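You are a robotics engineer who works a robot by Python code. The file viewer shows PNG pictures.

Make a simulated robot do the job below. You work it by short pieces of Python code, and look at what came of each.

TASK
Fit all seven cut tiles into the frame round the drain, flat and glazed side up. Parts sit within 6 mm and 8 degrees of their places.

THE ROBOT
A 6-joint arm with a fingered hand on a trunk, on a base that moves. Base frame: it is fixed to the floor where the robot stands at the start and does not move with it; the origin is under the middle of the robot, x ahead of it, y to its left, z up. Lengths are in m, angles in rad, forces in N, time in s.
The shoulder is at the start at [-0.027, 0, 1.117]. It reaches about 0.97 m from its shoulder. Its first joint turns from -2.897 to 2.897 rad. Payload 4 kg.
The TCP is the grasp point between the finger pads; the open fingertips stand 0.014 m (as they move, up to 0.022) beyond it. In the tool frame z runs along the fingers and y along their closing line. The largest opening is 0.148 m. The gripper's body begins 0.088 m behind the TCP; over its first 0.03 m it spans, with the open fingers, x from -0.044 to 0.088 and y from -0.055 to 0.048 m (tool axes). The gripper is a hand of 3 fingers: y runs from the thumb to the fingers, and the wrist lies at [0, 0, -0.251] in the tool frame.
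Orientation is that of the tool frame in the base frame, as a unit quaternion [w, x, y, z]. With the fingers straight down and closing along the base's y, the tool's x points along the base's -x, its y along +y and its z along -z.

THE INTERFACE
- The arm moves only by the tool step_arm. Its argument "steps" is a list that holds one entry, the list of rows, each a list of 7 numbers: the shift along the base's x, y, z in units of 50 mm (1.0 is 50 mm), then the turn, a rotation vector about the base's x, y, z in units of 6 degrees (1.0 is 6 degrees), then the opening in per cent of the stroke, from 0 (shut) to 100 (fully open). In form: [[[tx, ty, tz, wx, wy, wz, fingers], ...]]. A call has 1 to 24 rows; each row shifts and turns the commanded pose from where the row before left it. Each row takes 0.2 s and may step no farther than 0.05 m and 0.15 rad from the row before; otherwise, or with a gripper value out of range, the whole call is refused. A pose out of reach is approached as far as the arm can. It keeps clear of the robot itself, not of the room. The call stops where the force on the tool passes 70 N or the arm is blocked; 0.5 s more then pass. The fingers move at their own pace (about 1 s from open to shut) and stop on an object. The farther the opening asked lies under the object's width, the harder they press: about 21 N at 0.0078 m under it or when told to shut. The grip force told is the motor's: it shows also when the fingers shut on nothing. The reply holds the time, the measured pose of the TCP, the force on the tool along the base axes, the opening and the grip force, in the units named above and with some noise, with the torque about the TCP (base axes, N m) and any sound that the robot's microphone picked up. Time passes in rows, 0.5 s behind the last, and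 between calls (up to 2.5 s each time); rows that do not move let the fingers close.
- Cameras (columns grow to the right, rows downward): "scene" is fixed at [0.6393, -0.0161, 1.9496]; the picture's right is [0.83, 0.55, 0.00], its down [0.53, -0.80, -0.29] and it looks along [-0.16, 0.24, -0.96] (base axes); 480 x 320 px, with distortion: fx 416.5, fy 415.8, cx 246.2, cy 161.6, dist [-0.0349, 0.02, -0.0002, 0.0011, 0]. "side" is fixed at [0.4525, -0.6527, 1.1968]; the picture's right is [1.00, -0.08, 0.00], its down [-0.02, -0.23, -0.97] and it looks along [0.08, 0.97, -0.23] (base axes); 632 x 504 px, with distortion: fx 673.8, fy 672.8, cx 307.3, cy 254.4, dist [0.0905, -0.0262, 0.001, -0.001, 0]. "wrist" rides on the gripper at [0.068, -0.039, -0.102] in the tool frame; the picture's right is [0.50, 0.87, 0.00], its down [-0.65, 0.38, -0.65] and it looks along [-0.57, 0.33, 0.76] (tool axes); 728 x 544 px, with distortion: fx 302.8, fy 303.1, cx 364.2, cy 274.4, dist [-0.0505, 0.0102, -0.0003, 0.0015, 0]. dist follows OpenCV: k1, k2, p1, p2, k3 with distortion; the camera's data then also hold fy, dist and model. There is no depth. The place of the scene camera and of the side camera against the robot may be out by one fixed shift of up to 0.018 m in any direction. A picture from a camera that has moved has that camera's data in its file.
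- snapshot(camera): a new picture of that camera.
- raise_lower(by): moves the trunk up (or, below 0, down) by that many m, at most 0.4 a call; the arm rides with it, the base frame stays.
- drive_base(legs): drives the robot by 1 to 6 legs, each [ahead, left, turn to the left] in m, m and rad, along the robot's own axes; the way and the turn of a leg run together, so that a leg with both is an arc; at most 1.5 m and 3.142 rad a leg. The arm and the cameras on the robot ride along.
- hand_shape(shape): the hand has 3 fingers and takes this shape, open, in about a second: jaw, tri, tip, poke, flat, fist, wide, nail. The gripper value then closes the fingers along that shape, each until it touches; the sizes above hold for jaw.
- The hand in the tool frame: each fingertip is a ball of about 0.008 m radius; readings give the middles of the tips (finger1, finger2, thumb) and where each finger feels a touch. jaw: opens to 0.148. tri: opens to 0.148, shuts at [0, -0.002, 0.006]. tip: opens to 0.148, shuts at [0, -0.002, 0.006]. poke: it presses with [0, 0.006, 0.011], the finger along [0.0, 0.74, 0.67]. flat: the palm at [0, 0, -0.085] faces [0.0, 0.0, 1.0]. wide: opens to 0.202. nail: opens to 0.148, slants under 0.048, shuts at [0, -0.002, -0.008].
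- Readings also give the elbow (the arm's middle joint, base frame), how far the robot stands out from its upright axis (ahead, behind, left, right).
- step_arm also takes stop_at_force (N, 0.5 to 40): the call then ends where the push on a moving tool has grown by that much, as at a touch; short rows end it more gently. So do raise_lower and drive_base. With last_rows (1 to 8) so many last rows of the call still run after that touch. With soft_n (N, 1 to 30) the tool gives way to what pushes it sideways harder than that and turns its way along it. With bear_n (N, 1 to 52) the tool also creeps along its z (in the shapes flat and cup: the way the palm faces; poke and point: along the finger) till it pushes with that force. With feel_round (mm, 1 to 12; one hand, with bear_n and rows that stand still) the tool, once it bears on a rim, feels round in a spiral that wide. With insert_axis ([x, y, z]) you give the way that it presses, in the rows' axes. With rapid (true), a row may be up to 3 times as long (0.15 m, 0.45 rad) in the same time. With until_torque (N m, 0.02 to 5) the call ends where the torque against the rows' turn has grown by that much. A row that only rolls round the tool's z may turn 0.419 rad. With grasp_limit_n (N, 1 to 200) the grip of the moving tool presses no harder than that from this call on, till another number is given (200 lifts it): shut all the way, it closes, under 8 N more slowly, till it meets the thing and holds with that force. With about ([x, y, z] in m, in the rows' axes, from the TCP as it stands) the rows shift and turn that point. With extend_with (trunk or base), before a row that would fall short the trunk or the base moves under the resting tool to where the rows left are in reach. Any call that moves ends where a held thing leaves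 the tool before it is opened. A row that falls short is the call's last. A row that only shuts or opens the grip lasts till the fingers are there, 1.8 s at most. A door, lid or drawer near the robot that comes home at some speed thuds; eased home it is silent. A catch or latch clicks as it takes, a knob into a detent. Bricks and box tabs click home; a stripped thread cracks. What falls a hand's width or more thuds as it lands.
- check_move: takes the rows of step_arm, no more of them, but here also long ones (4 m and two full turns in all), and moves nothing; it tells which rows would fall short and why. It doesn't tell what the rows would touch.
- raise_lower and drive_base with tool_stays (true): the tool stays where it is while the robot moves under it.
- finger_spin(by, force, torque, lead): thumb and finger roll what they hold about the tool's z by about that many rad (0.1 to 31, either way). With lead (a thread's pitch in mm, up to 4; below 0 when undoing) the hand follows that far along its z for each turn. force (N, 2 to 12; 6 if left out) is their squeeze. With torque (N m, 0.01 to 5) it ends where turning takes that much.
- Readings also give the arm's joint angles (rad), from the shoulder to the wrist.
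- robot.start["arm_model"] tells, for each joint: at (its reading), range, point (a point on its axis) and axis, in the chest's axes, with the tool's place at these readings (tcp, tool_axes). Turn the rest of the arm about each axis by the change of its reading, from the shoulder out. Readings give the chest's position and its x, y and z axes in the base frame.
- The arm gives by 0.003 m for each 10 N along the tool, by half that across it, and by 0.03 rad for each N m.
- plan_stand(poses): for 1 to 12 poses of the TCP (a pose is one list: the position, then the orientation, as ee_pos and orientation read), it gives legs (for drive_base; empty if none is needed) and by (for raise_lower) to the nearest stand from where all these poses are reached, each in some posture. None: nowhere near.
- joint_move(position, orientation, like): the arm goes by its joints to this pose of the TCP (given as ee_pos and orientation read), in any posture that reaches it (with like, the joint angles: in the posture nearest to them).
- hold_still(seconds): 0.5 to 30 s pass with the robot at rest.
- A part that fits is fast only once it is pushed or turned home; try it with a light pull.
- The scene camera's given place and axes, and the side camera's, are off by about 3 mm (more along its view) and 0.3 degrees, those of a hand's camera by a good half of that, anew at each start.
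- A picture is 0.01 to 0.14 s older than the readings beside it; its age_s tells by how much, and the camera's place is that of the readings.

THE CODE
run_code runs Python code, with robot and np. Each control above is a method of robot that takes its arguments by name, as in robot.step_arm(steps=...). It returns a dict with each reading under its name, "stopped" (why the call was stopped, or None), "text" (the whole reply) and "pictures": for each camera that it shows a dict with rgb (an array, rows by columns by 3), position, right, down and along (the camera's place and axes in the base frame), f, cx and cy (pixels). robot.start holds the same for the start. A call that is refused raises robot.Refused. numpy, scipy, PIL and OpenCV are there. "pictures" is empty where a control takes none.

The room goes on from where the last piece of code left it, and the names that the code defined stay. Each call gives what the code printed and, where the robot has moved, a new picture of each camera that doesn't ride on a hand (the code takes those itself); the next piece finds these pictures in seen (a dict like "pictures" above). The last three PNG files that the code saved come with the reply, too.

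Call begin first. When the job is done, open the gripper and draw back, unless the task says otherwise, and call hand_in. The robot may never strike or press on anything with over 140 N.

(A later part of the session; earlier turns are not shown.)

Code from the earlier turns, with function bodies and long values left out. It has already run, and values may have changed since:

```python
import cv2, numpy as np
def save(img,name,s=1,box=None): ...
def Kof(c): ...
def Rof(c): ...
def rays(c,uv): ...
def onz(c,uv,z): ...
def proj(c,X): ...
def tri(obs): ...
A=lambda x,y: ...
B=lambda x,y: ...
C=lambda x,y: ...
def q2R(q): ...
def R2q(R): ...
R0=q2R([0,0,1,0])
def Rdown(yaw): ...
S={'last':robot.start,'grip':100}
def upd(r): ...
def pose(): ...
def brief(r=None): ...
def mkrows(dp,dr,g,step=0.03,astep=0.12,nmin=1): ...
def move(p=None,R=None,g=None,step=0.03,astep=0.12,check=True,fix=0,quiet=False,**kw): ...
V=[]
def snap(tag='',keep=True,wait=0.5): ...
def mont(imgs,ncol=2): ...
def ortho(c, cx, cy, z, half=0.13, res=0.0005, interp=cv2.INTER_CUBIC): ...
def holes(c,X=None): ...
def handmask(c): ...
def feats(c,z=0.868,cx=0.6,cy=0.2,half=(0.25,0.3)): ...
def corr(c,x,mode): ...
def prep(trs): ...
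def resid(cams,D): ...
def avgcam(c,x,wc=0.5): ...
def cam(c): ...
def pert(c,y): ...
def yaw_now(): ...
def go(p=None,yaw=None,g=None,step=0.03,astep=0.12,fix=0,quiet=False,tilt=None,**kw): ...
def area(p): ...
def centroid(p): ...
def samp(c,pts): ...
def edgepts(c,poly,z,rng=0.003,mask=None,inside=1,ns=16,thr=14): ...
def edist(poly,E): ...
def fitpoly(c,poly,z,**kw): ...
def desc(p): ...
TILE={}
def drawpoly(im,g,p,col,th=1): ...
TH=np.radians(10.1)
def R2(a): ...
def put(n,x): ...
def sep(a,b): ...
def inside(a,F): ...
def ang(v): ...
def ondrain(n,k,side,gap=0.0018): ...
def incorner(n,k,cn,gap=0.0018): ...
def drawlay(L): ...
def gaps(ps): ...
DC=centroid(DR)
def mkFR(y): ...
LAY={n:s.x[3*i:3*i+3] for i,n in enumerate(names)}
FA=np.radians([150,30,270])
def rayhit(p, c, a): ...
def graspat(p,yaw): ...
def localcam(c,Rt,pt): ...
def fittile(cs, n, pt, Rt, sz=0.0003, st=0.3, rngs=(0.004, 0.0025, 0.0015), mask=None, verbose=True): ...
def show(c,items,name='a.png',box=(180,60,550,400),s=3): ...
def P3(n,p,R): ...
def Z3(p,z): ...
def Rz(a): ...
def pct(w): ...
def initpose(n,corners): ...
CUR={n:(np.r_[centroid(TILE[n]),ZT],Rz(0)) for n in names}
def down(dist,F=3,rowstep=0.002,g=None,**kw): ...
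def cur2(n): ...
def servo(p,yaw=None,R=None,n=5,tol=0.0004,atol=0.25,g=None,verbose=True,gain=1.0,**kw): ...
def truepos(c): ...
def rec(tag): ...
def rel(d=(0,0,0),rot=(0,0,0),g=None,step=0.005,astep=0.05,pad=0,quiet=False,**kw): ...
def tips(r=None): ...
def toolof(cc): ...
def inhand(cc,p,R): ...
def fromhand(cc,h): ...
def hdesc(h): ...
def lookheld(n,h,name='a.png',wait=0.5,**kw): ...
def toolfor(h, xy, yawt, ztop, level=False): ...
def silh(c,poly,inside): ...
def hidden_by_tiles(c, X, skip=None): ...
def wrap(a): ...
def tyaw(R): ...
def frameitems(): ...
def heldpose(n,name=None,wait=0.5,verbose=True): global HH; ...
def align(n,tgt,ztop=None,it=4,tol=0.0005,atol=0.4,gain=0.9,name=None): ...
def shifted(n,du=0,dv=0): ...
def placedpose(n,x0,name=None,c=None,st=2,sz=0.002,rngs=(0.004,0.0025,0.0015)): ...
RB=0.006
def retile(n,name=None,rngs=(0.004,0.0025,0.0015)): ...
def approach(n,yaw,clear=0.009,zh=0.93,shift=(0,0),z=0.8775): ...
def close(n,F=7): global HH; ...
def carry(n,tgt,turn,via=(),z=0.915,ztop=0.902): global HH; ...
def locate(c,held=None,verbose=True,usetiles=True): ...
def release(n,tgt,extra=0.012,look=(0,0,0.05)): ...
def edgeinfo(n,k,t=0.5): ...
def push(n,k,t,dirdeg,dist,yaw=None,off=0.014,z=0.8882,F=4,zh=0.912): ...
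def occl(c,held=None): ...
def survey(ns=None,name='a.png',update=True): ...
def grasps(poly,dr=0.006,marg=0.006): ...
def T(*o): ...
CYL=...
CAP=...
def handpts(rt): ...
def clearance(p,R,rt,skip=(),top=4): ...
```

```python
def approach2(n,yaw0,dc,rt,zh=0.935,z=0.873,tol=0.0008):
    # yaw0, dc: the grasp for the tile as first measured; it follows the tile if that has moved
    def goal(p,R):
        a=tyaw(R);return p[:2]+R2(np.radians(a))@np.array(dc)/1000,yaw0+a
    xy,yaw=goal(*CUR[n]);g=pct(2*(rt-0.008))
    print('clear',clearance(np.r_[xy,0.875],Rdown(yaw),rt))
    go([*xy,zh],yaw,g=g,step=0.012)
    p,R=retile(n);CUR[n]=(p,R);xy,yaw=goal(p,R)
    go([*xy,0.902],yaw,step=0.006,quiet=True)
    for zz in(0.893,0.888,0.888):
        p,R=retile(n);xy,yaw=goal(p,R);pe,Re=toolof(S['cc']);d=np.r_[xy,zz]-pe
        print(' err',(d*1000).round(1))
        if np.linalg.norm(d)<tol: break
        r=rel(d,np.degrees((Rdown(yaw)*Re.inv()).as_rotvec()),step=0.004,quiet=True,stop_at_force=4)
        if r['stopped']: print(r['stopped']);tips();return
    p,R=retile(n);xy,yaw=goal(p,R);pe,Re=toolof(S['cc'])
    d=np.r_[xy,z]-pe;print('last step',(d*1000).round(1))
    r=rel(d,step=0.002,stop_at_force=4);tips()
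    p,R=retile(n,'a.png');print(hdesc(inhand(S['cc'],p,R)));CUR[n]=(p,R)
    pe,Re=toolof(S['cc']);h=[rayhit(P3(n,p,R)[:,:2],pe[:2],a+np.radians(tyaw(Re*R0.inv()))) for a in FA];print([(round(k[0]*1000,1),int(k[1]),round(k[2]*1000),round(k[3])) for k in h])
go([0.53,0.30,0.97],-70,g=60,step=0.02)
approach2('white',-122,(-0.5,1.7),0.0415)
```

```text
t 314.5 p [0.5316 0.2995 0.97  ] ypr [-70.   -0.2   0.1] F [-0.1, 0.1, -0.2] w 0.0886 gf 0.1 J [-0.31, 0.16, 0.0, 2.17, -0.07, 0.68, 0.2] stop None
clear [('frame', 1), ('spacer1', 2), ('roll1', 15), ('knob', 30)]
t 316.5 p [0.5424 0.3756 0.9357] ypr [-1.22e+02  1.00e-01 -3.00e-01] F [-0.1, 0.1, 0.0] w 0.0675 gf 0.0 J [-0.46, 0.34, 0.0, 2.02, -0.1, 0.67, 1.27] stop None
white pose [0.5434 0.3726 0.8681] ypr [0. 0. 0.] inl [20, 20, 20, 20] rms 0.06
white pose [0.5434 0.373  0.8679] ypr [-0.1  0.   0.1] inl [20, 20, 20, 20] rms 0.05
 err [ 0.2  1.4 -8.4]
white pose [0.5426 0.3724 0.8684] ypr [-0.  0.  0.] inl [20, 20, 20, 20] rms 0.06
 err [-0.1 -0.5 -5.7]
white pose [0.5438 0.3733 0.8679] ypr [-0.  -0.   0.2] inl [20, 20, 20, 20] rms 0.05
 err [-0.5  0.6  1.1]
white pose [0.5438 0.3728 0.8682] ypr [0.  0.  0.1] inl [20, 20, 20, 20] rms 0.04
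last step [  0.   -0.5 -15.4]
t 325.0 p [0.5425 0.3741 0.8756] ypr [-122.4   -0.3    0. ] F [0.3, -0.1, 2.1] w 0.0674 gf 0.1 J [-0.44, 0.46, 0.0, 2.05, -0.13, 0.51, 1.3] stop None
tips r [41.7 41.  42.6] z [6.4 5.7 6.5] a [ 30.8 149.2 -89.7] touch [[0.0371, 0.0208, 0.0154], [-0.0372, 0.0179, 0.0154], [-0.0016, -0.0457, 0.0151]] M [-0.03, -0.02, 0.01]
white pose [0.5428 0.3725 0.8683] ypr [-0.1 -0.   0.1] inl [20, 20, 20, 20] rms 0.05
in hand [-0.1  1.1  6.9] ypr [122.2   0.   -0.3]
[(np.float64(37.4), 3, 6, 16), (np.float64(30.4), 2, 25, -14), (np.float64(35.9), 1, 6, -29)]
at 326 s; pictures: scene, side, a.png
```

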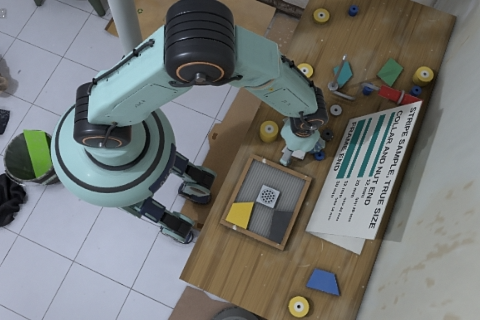

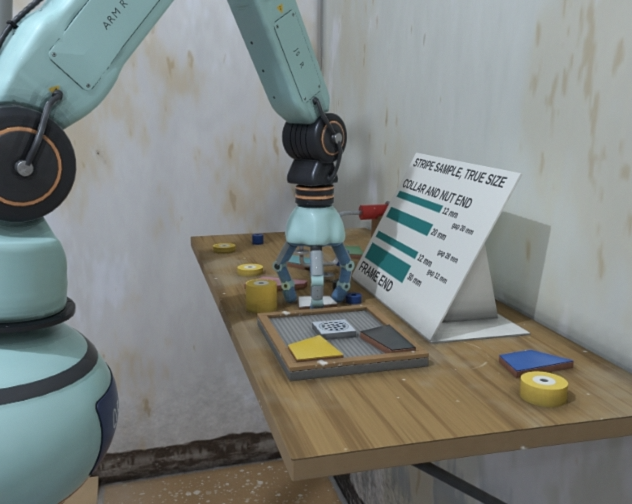

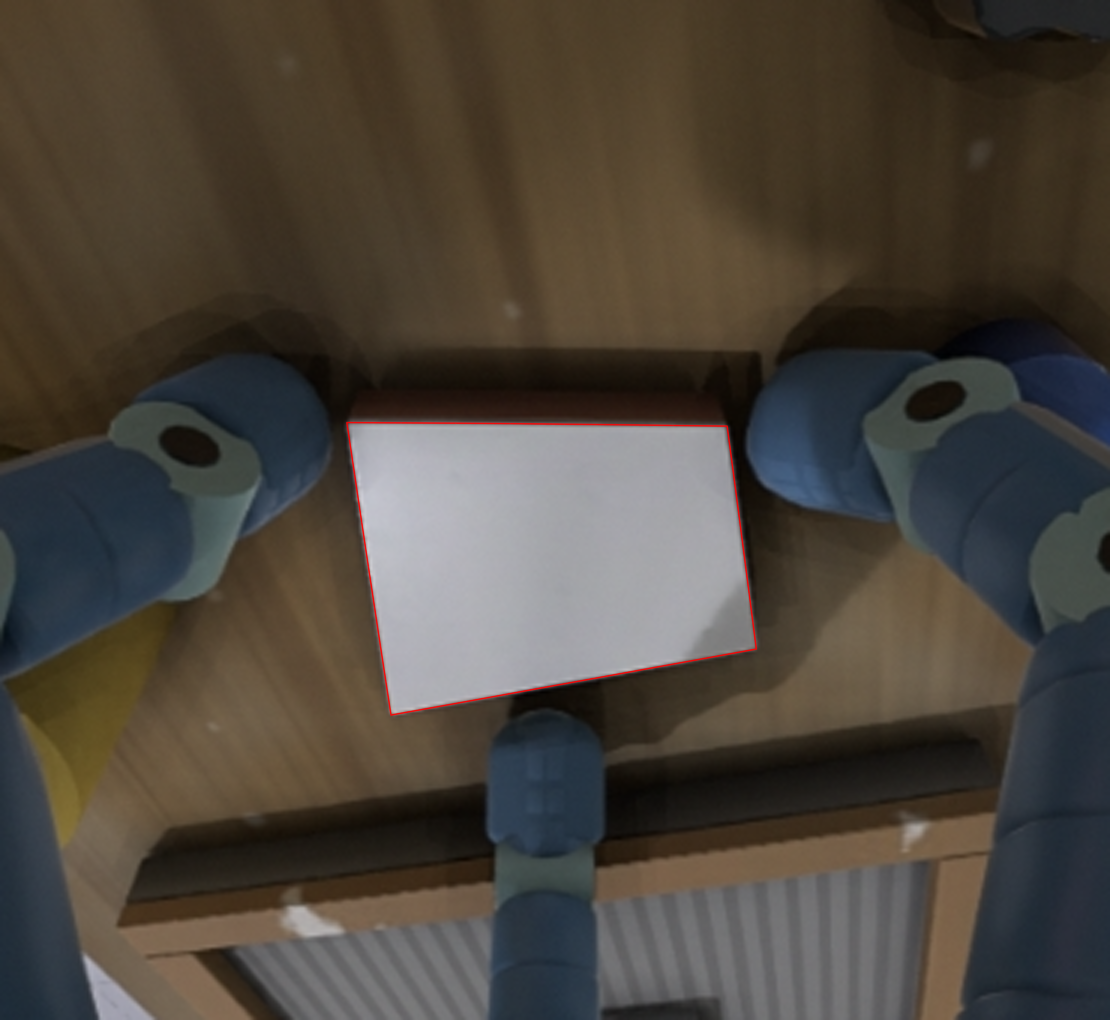

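```python
close('white')
```

```text
t 327.0 p [0.5432 0.3736 0.8737] ypr [-122.3   -0.3    0. ] F [1.9, -0.7, 3.3] w 0.0537 gf 7.4 J [-0.44, 0.46, 0.0, 2.05, -0.13, 0.51, 1.3] stop None
tips r [37.5 28.6 34.9] z [5.6 5.1 5.3] a [ 31.4 149.8 -90. ] touch [[0.0303, 0.014, 0.0088], [-0.0212, 0.0099, 0.0052], [0.0032, -0.0297, 0.0043]] M [0.06, -0.09, 0.0]
white pose [0.5428 0.3736 0.8673] ypr [-1.5 -0.2 -0.1] inl [20, 16, 16, 15] rms 0.05
in hand [0.8 0.5 6.6] ypr [ 1.208e+02 -1.000e-01  0.000e+00]
t 328.3 p [0.5426 0.3741 0.8799] ypr [-1.221e+02 -2.000e-01 -1.000e-01] F [0.0, -0.9, -0.7] w 0.0539 gf 7.1 J [-0.44, 0.45, 0.0, 2.04, -0.13, 0.52, 1.29] stop None
tips r [37.5 28.9 35.2] z [5.6 5.  5.6] a [ 31.4 148.3 -89.5] touch [[0.0279, 0.0153, 0.0067], [-0.0209, 0.0107, 0.0048], [0.003, -0.0294, 0.006]] M [0.02, 0.01, -0.01]
white pose [0.5429 0.3741 0.8733] ypr [-1.3 -0.3 -0.4] inl [20, 16, 16, 15] rms 0.05
in hand [0.8 0.4 6.6] ypr [120.9  -0.2   0.2]
white pose [0.543  0.3741 0.8733] ypr [-1.1 -0.4 -0.4] inl [20, 16, 16, 15] rms 0.05
in hand [0.8 0.4 6.6] ypr [121.1  -0.2   0.3]
tips r [37.5 28.9 35.2] z [5.6 5.  5.6] a [ 31.4 148.3 -89.5] touch [[0.028, 0.0154, 0.0061], [-0.0212, 0.0112, 0.0054], [0.0027, -0.0308, 0.0056]] M [-0.01, 0.0, 0.02]
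[0.06, 0.08, -0.44]
at 331 s; pictures: scene, side, a.png
```

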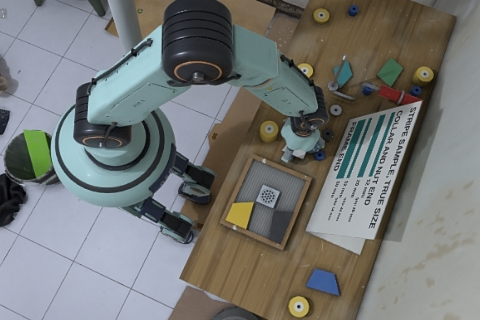

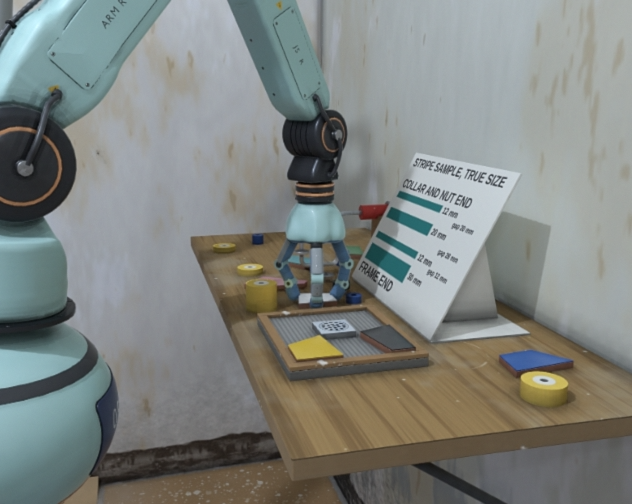

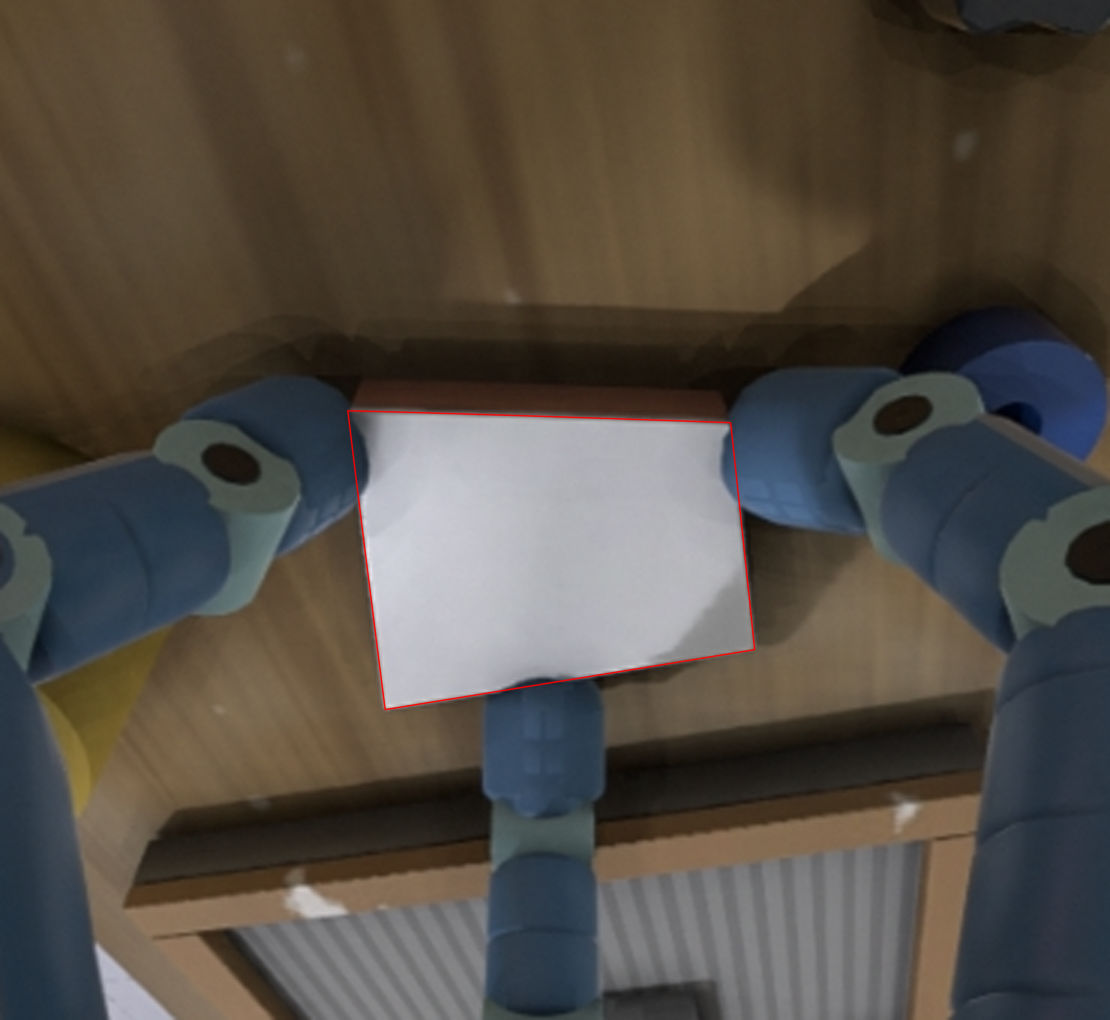

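```python
tgt=shifted('white',0.2,-0.2)
carry('white',tgt,179,via=[(0.535,0.29,0.922,-100)],z=0.922)
align('white',tgt,0.893,it=2)
print('lower')
p,R=align('white',tgt,0.8866,it=4);tips();print(S['last']['mean force'])
p,R=heldpose('white','a.png',wait=0)
```

```text
place at [0.4999 0.2646 0.9086] 57.6
t 334.5 p [0.5364 0.2915 0.9228] ypr [-100.    -0.3    0.2] F [-0.8, 0.0, -0.6] w 0.0533 gf 7.3 J [-0.28, 0.26, 0.0, 2.2, -0.07, 0.55, 0.69] stop None
tips r [37.5 30.  35.2] z [5.6 5.6 5.6] a [ 31.4 149.3 -89.5] touch [[0.0276, 0.0153, 0.006], [-0.02, 0.0116, 0.0057], [0.0031, -0.0298, 0.0057]] M [0.03, -0.01, -0.02]
t 342.4 p [0.4997 0.2651 0.9232] ypr [57.6 -0.4  0.4] F [-0.5, -0.8, -0.7] w 0.0532 gf 7.2 J [-0.26, 0.18, 0.0, 2.34, -0.07, 0.48, -2.08] stop None
tips r [36.5 29.1 35.2] z [6.1 6.4 5.6] a [ 32.7 148.5 -89.5] touch [[0.0282, 0.0144, 0.0049], [-0.0212, 0.0113, 0.0062], [0.0033, -0.0298, 0.0056]] M [0.04, 0.0, 0.01]
locate [ 0.3  0.4 -0.4 -0.1 -0.7 -0.1] n 155 inl 133 rms 0.08
in hand [0.7 0.2 7.1] ypr [120.9  -0.3   0.9] | tile [0.4994 0.265  0.9148] yaw 178.4 tilt [ 0.4 -1.1]
 err mm [ -0.3  -1.  -21.7] deg 0.3 ztop 0.9147 tilt [ 0.4 -1.2] in hand [0.7 0.3 7.2] ypr [120.9  -0.4   1. ]
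 err mm [-0.2 -0.6 -2.1] deg -0.0 ztop 0.8951 tilt [ 0.1 -1. ] in hand [0.7 0.3 7.1] ypr [120.7  -0.4   0.6]
 err mm [ 0.2 -0.4 -0.1] deg -0.1 ztop 0.8931 tilt [ 0.1 -1.1] in hand [0.7 0.3 7.2] ypr [120.8  -0.4   0.7]
lower
 err mm [ 0.2 -0.1 -6.5] deg -1.0 ztop 0.8931 tilt [ 0.1 -1.1] in hand [1.  0.2 7.2] ypr [121.7  -0.4   0.7]
 err mm [-0.3  0.9 -0.5] deg 0.1 ztop 0.8871 tilt [ 0.1 -0.8] in hand [1.  0.2 7.2] ypr [ 1.214e+02 -1.000e-01  6.000e-01]
 err mm [0.3 0.1 0.3] deg 0.2 ztop 0.8863 tilt [ 0.2 -0.7] in hand [1.  0.1 7.2] ypr [ 1.212e+02 -1.000e-01  5.000e-01]
tips r [36.8 28.8 35.6] z [5.7 6.2 6. ] a [ 28.7 150.2 -91.8] touch [[0.029, 0.0149, 0.0071], [-0.0199, 0.0103, 0.0058], [0.0028, -0.0301, 0.0061]] M [0.02, 0.05, -0.01]
[-0.17, 0.0, 0.36]
locate [-0.7  0.7 -0.1 -0.1 -0.7  0.8] n 137 inl 120 rms 0.11
in hand [1.  0.2 7.2] ypr [ 1.212e+02 -1.000e-01  4.000e-01] | tile [0.4988 0.264  0.8863] yaw 178.4 tilt [ 0.1 -0.6]
at 349 s; pictures: scene, side, a.png
```

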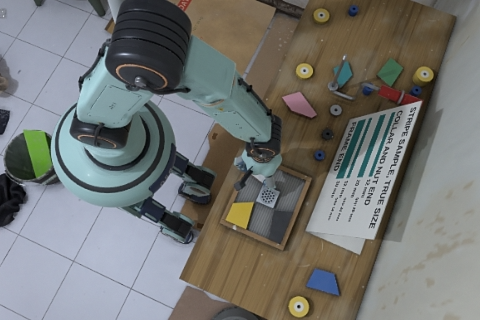

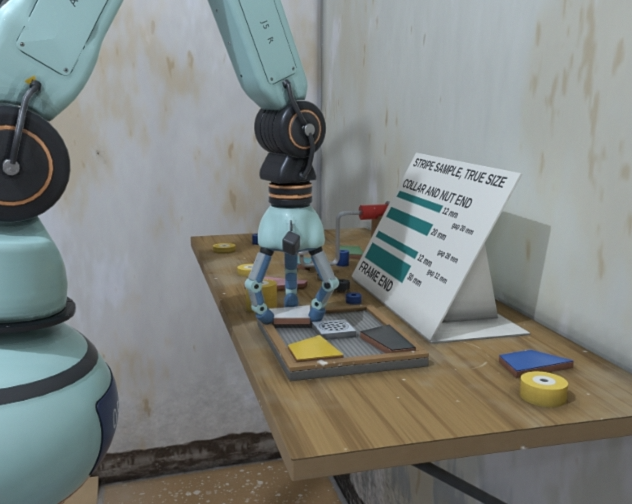

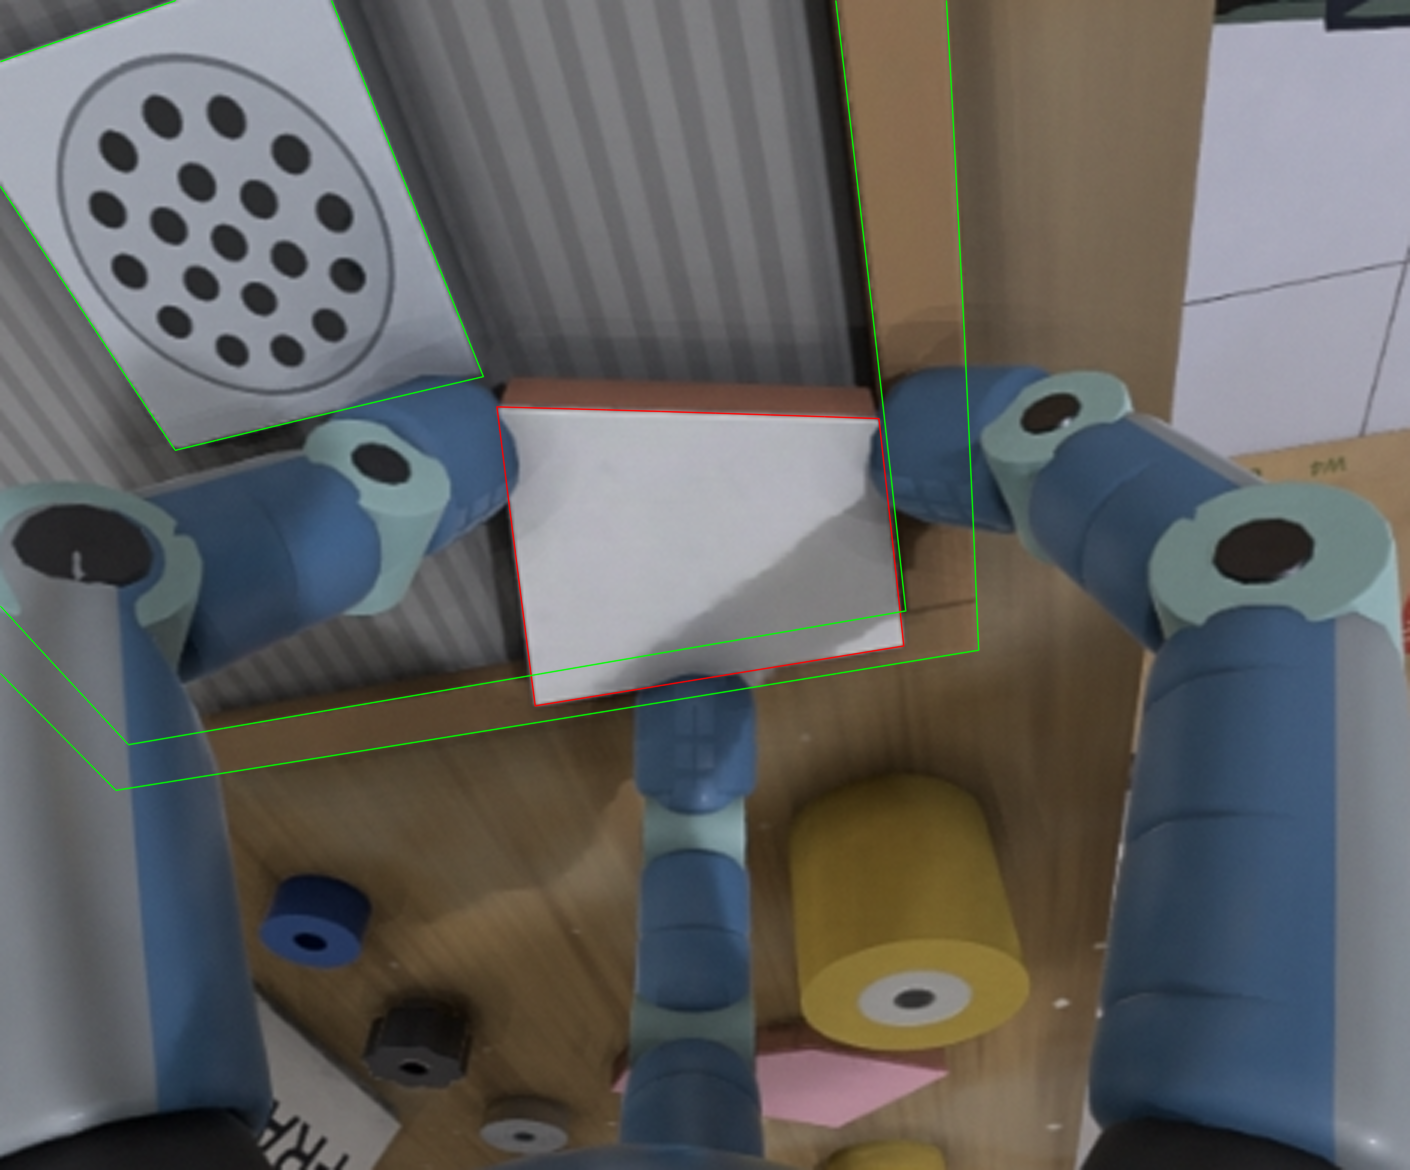

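```python
p,R=align('white',tgt,0.8878,it=2);tips();print(S['last']['mean force'])
release('white',tgt,extra=0.011,look=(0.02,-0.02,0.05))
```

```text
err mm [0.3 0.1 1.5] deg 0.3 ztop 0.8863 tilt [ 0.1 -0.6] in hand [1.  0.2 7.2] ypr [ 1.212e+02 -1.000e-01  4.000e-01]
 err mm [ 0.  -0.2  0.3] deg 1.2 ztop 0.8875 tilt [ 0.2 -0.6] in hand [0.6 0.2 7.3] ypr [120.3   0.    0.5]
 err mm [-0.  -0.3 -0.4] deg 0.1 ztop 0.8882 tilt [ 0.2 -0.6] in hand [0.6 0.1 7.2] ypr [1.202e+02 1.000e-01 5.000e-01]
tips r [36.9 29.4 35.6] z [6.6 6.2 6. ] a [ 32.5 152.  -91.8] touch [[0.0273, 0.0148, 0.0054], [-0.0208, 0.0098, 0.0062], [0.0029, -0.03, 0.0068]] M [0.02, -0.01, 0.01]
[-0.09, 0.12, -0.53]
t 352.6 p [0.4995 0.2653 0.8949] ypr [58.3 -0.3  0.3] F [0.1, 0.6, 0.0] w 0.0628 gf 0.1 J [-0.26, 0.25, 0.0, 2.35, -0.08, 0.4, -2.08] stop None
tips r [38.9 39.1 40.2] z [6.1 5.6 6.4] a [ 31.2 152.1 -89.3] touch None M [0.02, -0.02, 0.04]
locate [ 0.5 -0.3  0.4 -0.2 -0.7  0.1] n 145 inl 129 rms 0.1
white pose [0.4991 0.2635 0.88  ] ypr [1.782e+02 1.000e-01 4.000e-01] inl [20, 20, 20, 20] rms 0.05
  off u,v [ 0.1 -0.8] deg -0.4 corner z [-0.5 -0.6 -0.3 -0.2]
locate [ 0.4  0.1  0.5  0.5 -0.1 -0. ] n 226 inl 221 rms 0.08
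white pose [0.499  0.2634 0.88  ] ypr [ 1.782e+02 -1.000e-01  2.000e-01] inl [20, 20, 20, 20] rms 0.08
  off u,v [-0.  -0.9] deg -0.5 corner z [-0.5 -0.4 -0.2 -0.4]
at 356 s; pictures: scene, side, a.png
```

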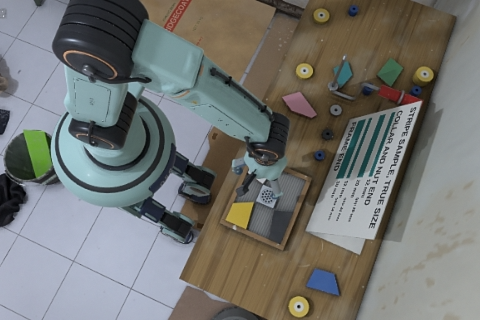

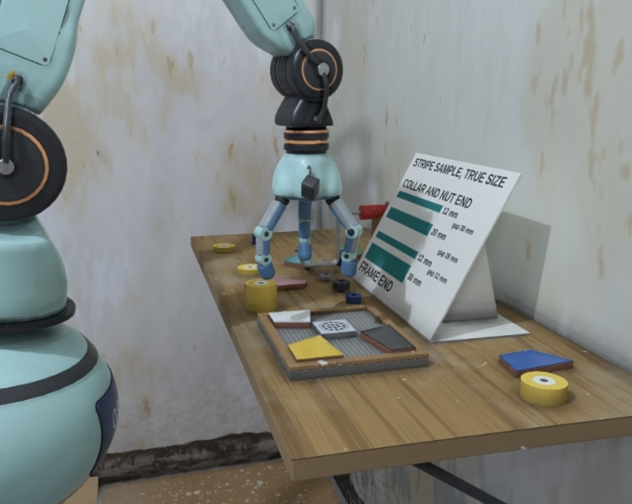

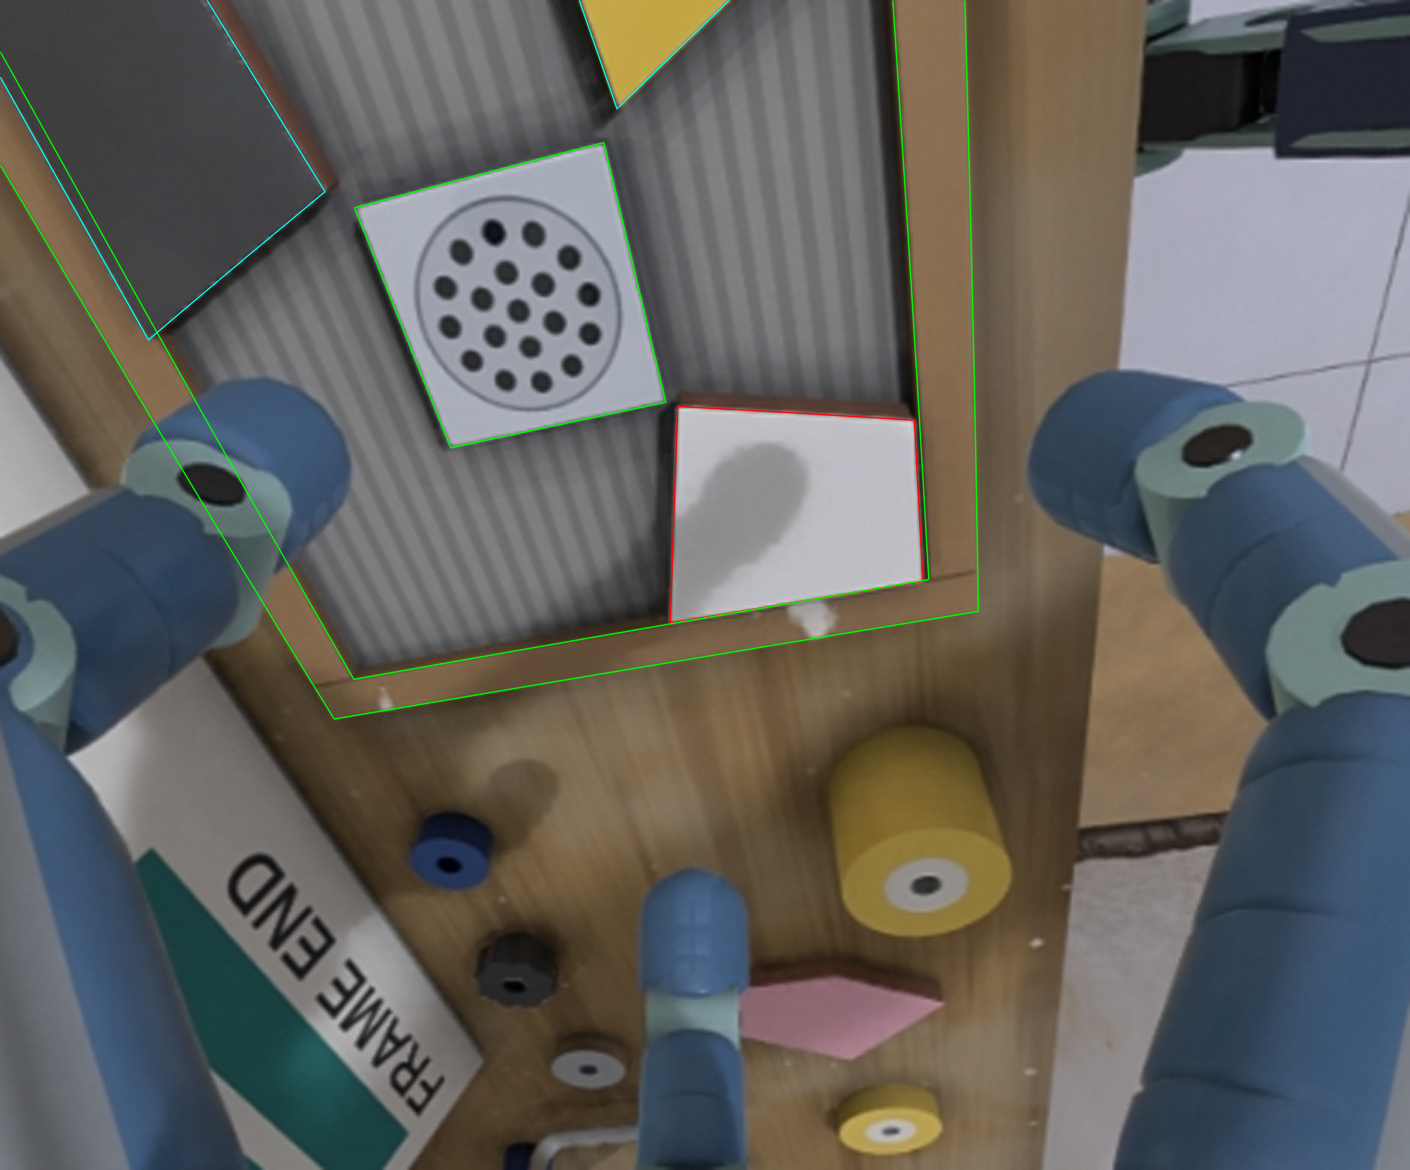

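```python
upd(robot.hand_shape(shape='poke'));S['grip']=100;rel(pad=1,quiet=True)
push('white',1,0.5,185,0.0035,yaw=75,zh=0.916)
push('white',0,0.5,110,0.0045,yaw=15,zh=0.916)
go([0.53,0.24,0.96],0,step=0.015)
upd(robot.hand_shape(shape='jaw'));S['grip']=100
survey(['white'])
```

```text
t 364.7 p [0.5305 0.2626 0.8893] ypr [75.   0.  -0.3] F [0.7, 0.4, -0.2] w 0.0 gf 0.0 J [-0.22, 0.32, 0.0, 2.26, -0.09, 0.43, -2.4] stop None
tips r [18.4 19.1  1. ] z [-31.4 -33.2   6.1] a [ 30.1 147.6 -84.3] touch [None, None, [0.0009, 0.0055, 0.0058]] M [-0.01, -0.04, -0.02]
t 373.9 p [0.4971 0.2359 0.887 ] ypr [15.1 -0.2  0. ] F [0.3, -1.1, 0.1] w 0.0 gf 0.0 J [-0.18, 0.25, 0.0, 2.4, -0.08, 0.36, -1.4] stop None
tips r [18.4 19.1  1. ] z [-31.4 -33.2   6. ] a [  30.1  147.6 -135. ] touch [None, None, [-0.0022, 0.0063, 0.0067]] M [0.0, -0.01, 0.02]
t 377.1 p [0.5299 0.2386 0.9605] ypr [-0.1 -0.1  0.1] F [1.3, -0.6, -1.1] w 0.0 gf 0.0 J [-0.16, 0.13, 0.0, 2.25, -0.04, 0.62, -1.2] stop None
locate [ 0.7  0.5 -0.3 -0.7 -0.7  1.1] n 261 inl 233 rms 0.09
white pose [0.497  0.2657 0.8802] ypr [178.7   0.2   0.3] inl [20, 20, 20, 20] rms 0.03
    off u,v [-1.6  1.8] deg 0.0 corner z [ 0.2 -0.1  0.2  0.4]
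at 378 s; pictures: scene, side, a.png
```

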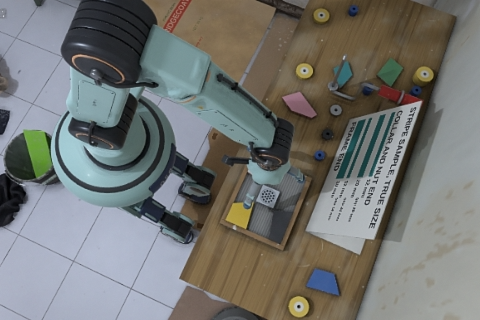

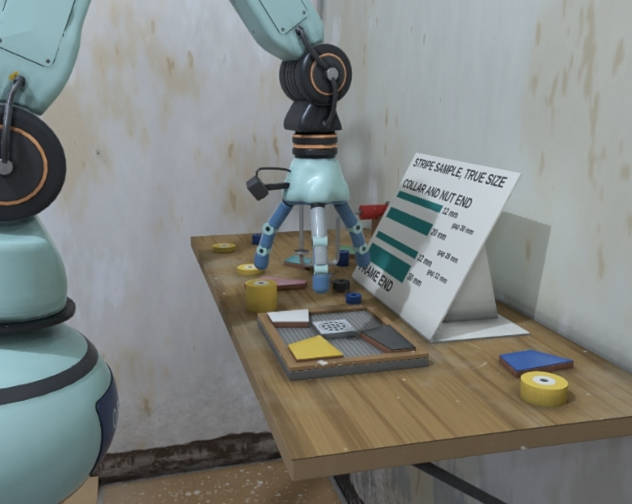

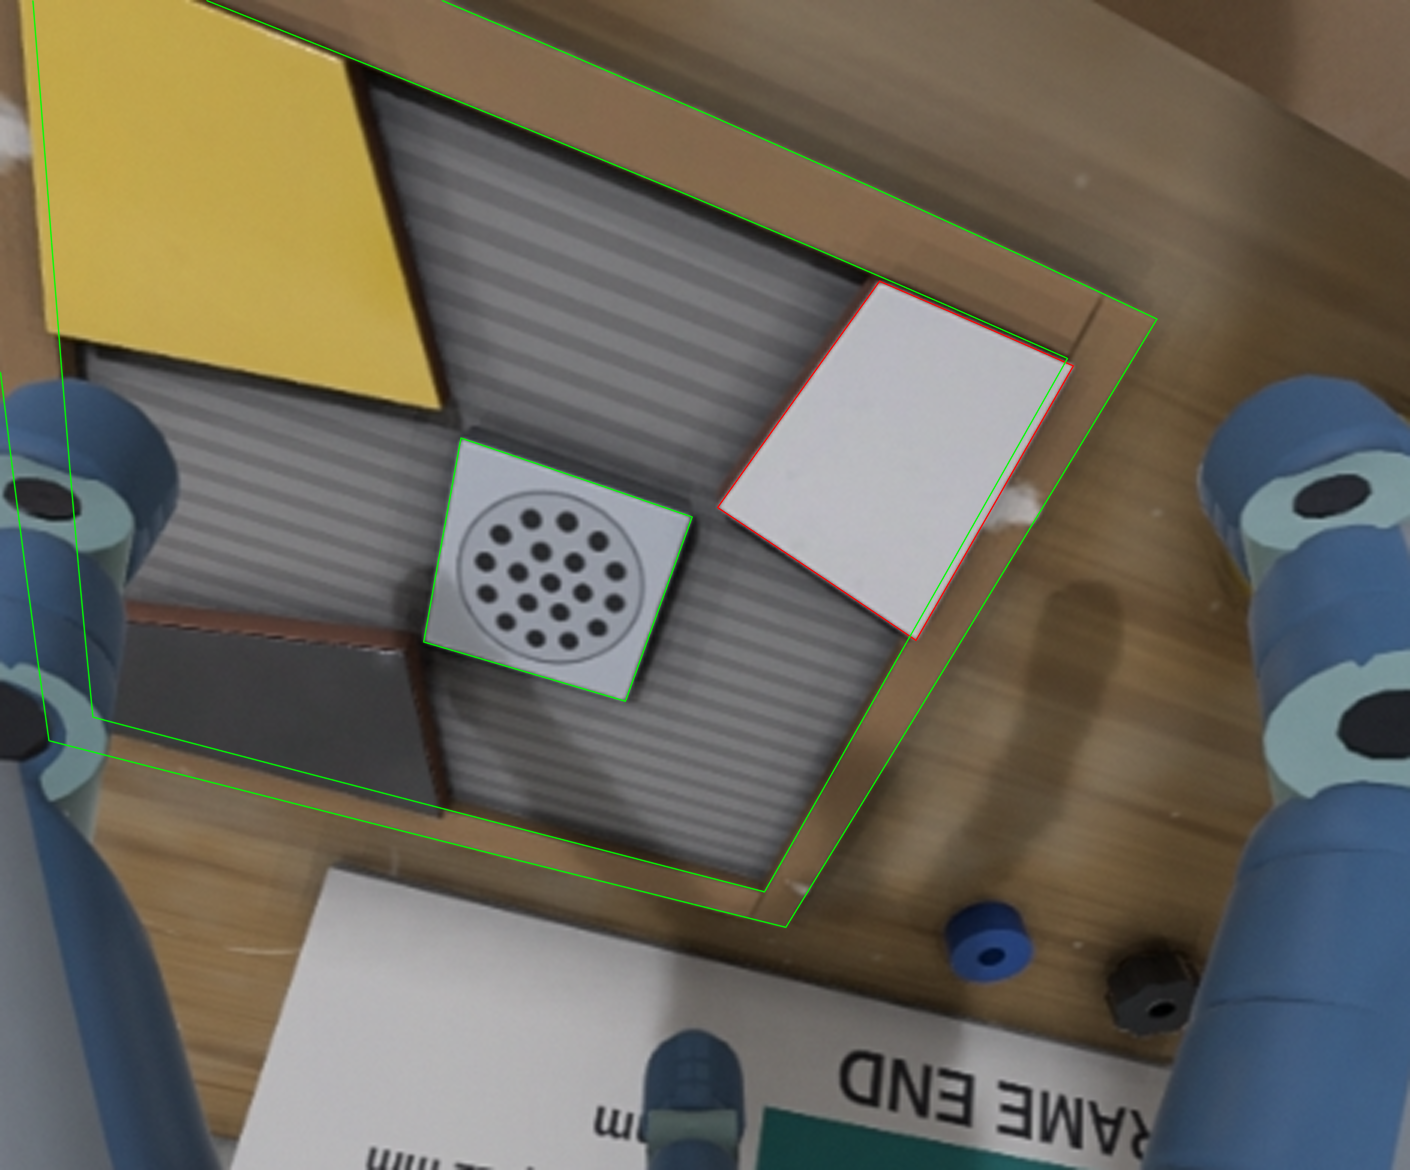

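```python
go([0.56,0.12,0.96],10,g=pct(0.071),step=0.02)
go([0.68,0.085,0.95],20,step=0.02)
approach2('blue',20,(-3,3),0.0435)
```

```text
t 380.3 p [0.561  0.1203 0.959 ] ypr [10.3  0.3 -0. ] F [0.0, -0.3, 0.6] w 0.0685 gf 0.1 J [0.18, 0.15, 0.0, 2.22, 0.04, 0.64, -1.78] stop None
t 382.2 p [0.6802 0.0868 0.9508] ypr [19.9  0.1 -0.2] F [-0.9, 1.0, -0.2] w 0.0702 gf 0.0 J [0.25, 0.41, 0.0, 1.81, 0.04, 0.79, -2.02] stop None
clear [('roll3', 17), ('sign', 40), ('wall', 42), ('frame', 55)]
t 384.4 p [0.78   0.1155 0.9334] ypr [19.9 -0.2 -0.1] F [-0.8, -0.3, -0.5] w 0.0702 gf 0.0 J [0.19, 0.65, 0.0, 1.4, 0.03, 0.95, -1.94] stop None
blue pose [0.7849 0.1128 0.868 ] ypr [-0.  -0.1 -0.1] inl [20, 20, 20, 20] rms 0.07
blue pose [0.7843 0.1116 0.868 ] ypr [ 0.  -0.3 -0.2] inl [20, 20, 20, 20] rms 0.06
 err [-0.5  0.4 -9. ]
blue pose [0.7849 0.1131 0.8681] ypr [-0.1 -0.3 -0.1] inl [20, 20, 20, 20] rms 0.07
 err [ 0.1  0.2 -5.1]
blue pose [0.7852 0.1118 0.8681] ypr [-0.  -0.3 -0.1] inl [20, 20, 20, 20] rms 0.07
 err [ 0.2  0.  -1. ]
blue pose [0.785  0.1119 0.8681] ypr [-0.1 -0.3 -0.1] inl [20, 20, 20, 20] rms 0.07
last step [  0.1   0.  -15. ]
t 393.5 p [0.782  0.1158 0.8747] ypr [19.8 -0.5  0.1] F [0.7, -0.3, 0.4] w 0.0708 gf 0.1 J [0.19, 0.74, 0.0, 1.41, 0.04, 0.84, -1.95] stop stopped in row 8: the force on the tool changed by as much as was asked; the commanded pose now lies on the row's line, as far along as the tool got
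tips r [42.6 44.  43.6] z [6.1 6.3 5.5] a [ 31.  150.3 -89.9] touch [[0.0379, 0.0219, 0.0161], [-0.0363, 0.0248, 0.0158], None] M [-0.01, 0.01, 0.02]
blue pose [0.7841 0.1124 0.8679] ypr [-0.1 -0.3 -0.1] inl [20, 20, 20, 20] rms 0.06
in hand [-1.1 -3.9  7.3] ypr [-20.    0.2  -0.1]
[(np.float64(38.0), 1, 6, -14), (np.float64(36.4), 3, 7, 6), (np.float64(31.8), 2, 40, 2)]
at 394 s; pictures: scene, side, a.png
```

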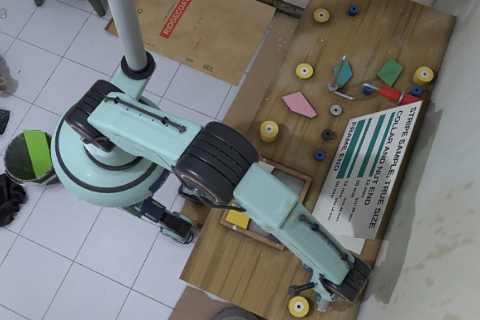

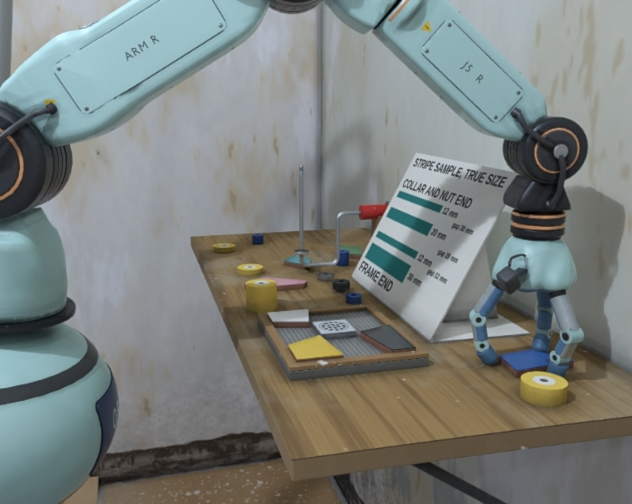

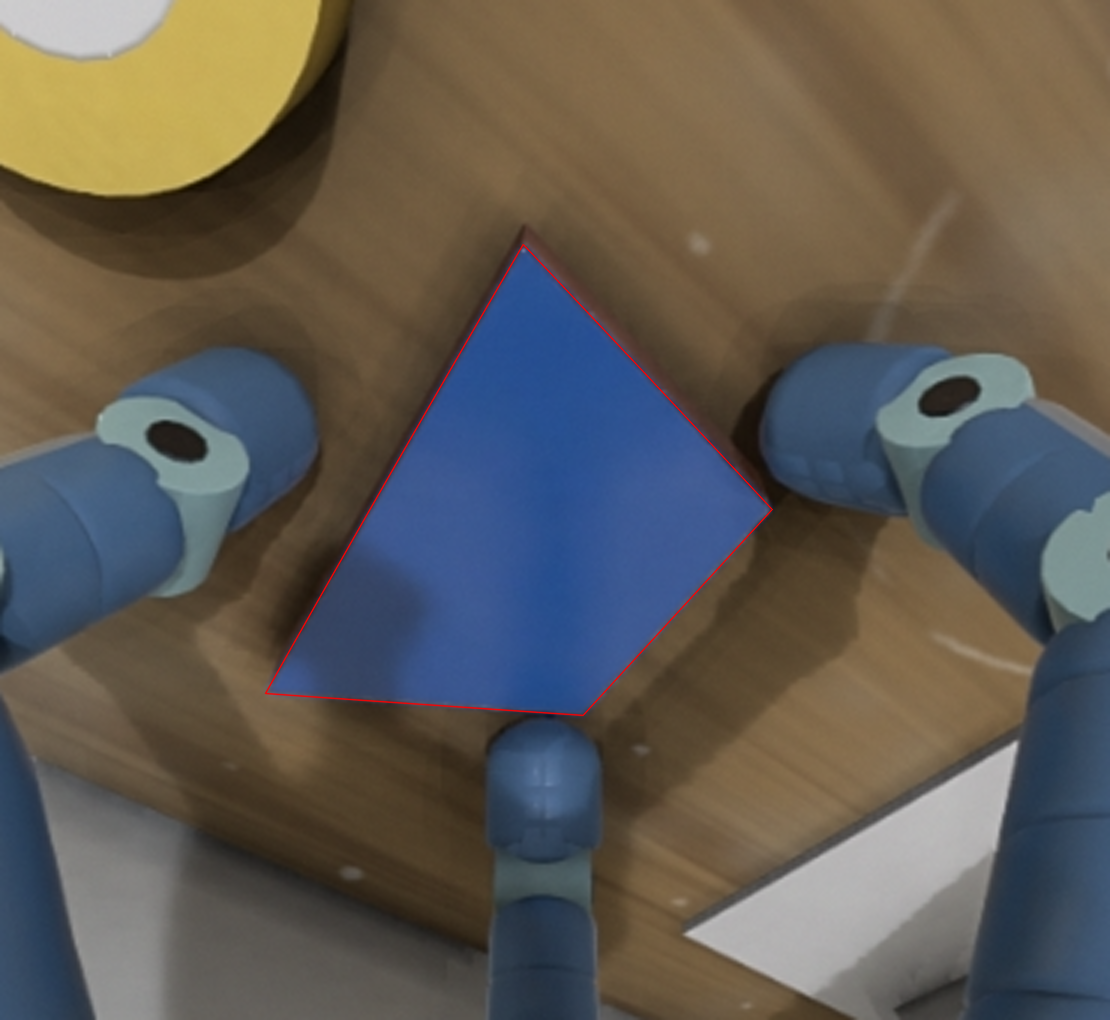

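```python
close('blue')
```

```text
t 395.8 p [0.7819 0.1159 0.8747] ypr [19.8 -0.2  0. ] F [-0.8, 0.1, -0.4] w 0.053 gf 6.5 J [0.19, 0.74, 0.0, 1.41, 0.04, 0.84, -1.94] stop None
tips r [37.2 35.8 31.8] z [6.  6.7 6. ] a [ 28.8 151.9 -89.8] touch [[0.0272, 0.0173, 0.0058], [-0.0266, 0.0156, 0.0057], [-0.0009, -0.0267, 0.0051]] M [-0.01, 0.01, 0.01]
blue pose [0.7843 0.1116 0.8677] ypr [-0.6 -0.3  0.1] inl [20, 16, 16, 17] rms 0.09
in hand [-1.  -4.7  7.4] ypr [-20.4  -0.    0.1]
t 397.2 p [0.7812 0.1166 0.8811] ypr [19.8 -0.2  0. ] F [0.3, 0.1, -1.0] w 0.053 gf 6.9 J [0.18, 0.74, 0.0, 1.41, 0.03, 0.85, -1.94] stop None
tips r [37.2 36.2 31.8] z [6.  5.6 6. ] a [ 28.8 150.2 -89.8] touch [[0.0268, 0.0171, 0.0063], [-0.0266, 0.0149, 0.0057], [0.0005, -0.0265, 0.0058]] M [-0.01, -0.01, -0.01]
blue pose [0.784  0.1127 0.8736] ypr [-0.4 -0.1  0.3] inl [20, 17, 16, 17] rms 0.1
in hand [-1.  -4.6  7.5] ypr [-20.2   0.1   0.3]
blue pose [0.784  0.113  0.8735] ypr [-0.9 -0.1  0.1] inl [20, 17, 16, 17] rms 0.09
in hand [-1.2 -4.3  7.5] ypr [-20.7   0.2   0.2]
tips r [37.4 36.2 31.8] z [5.7 5.6 6. ] a [ 31.1 150.2 -89.8] touch [[0.0269, 0.0169, 0.0059], [-0.0258, 0.0166, 0.006], [-0.0003, -0.0264, 0.0062]] M [-0.02, 0.0, -0.03]
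[0.21, 0.05, -0.62]
at 400 s; pictures: scene, side, a.png
```

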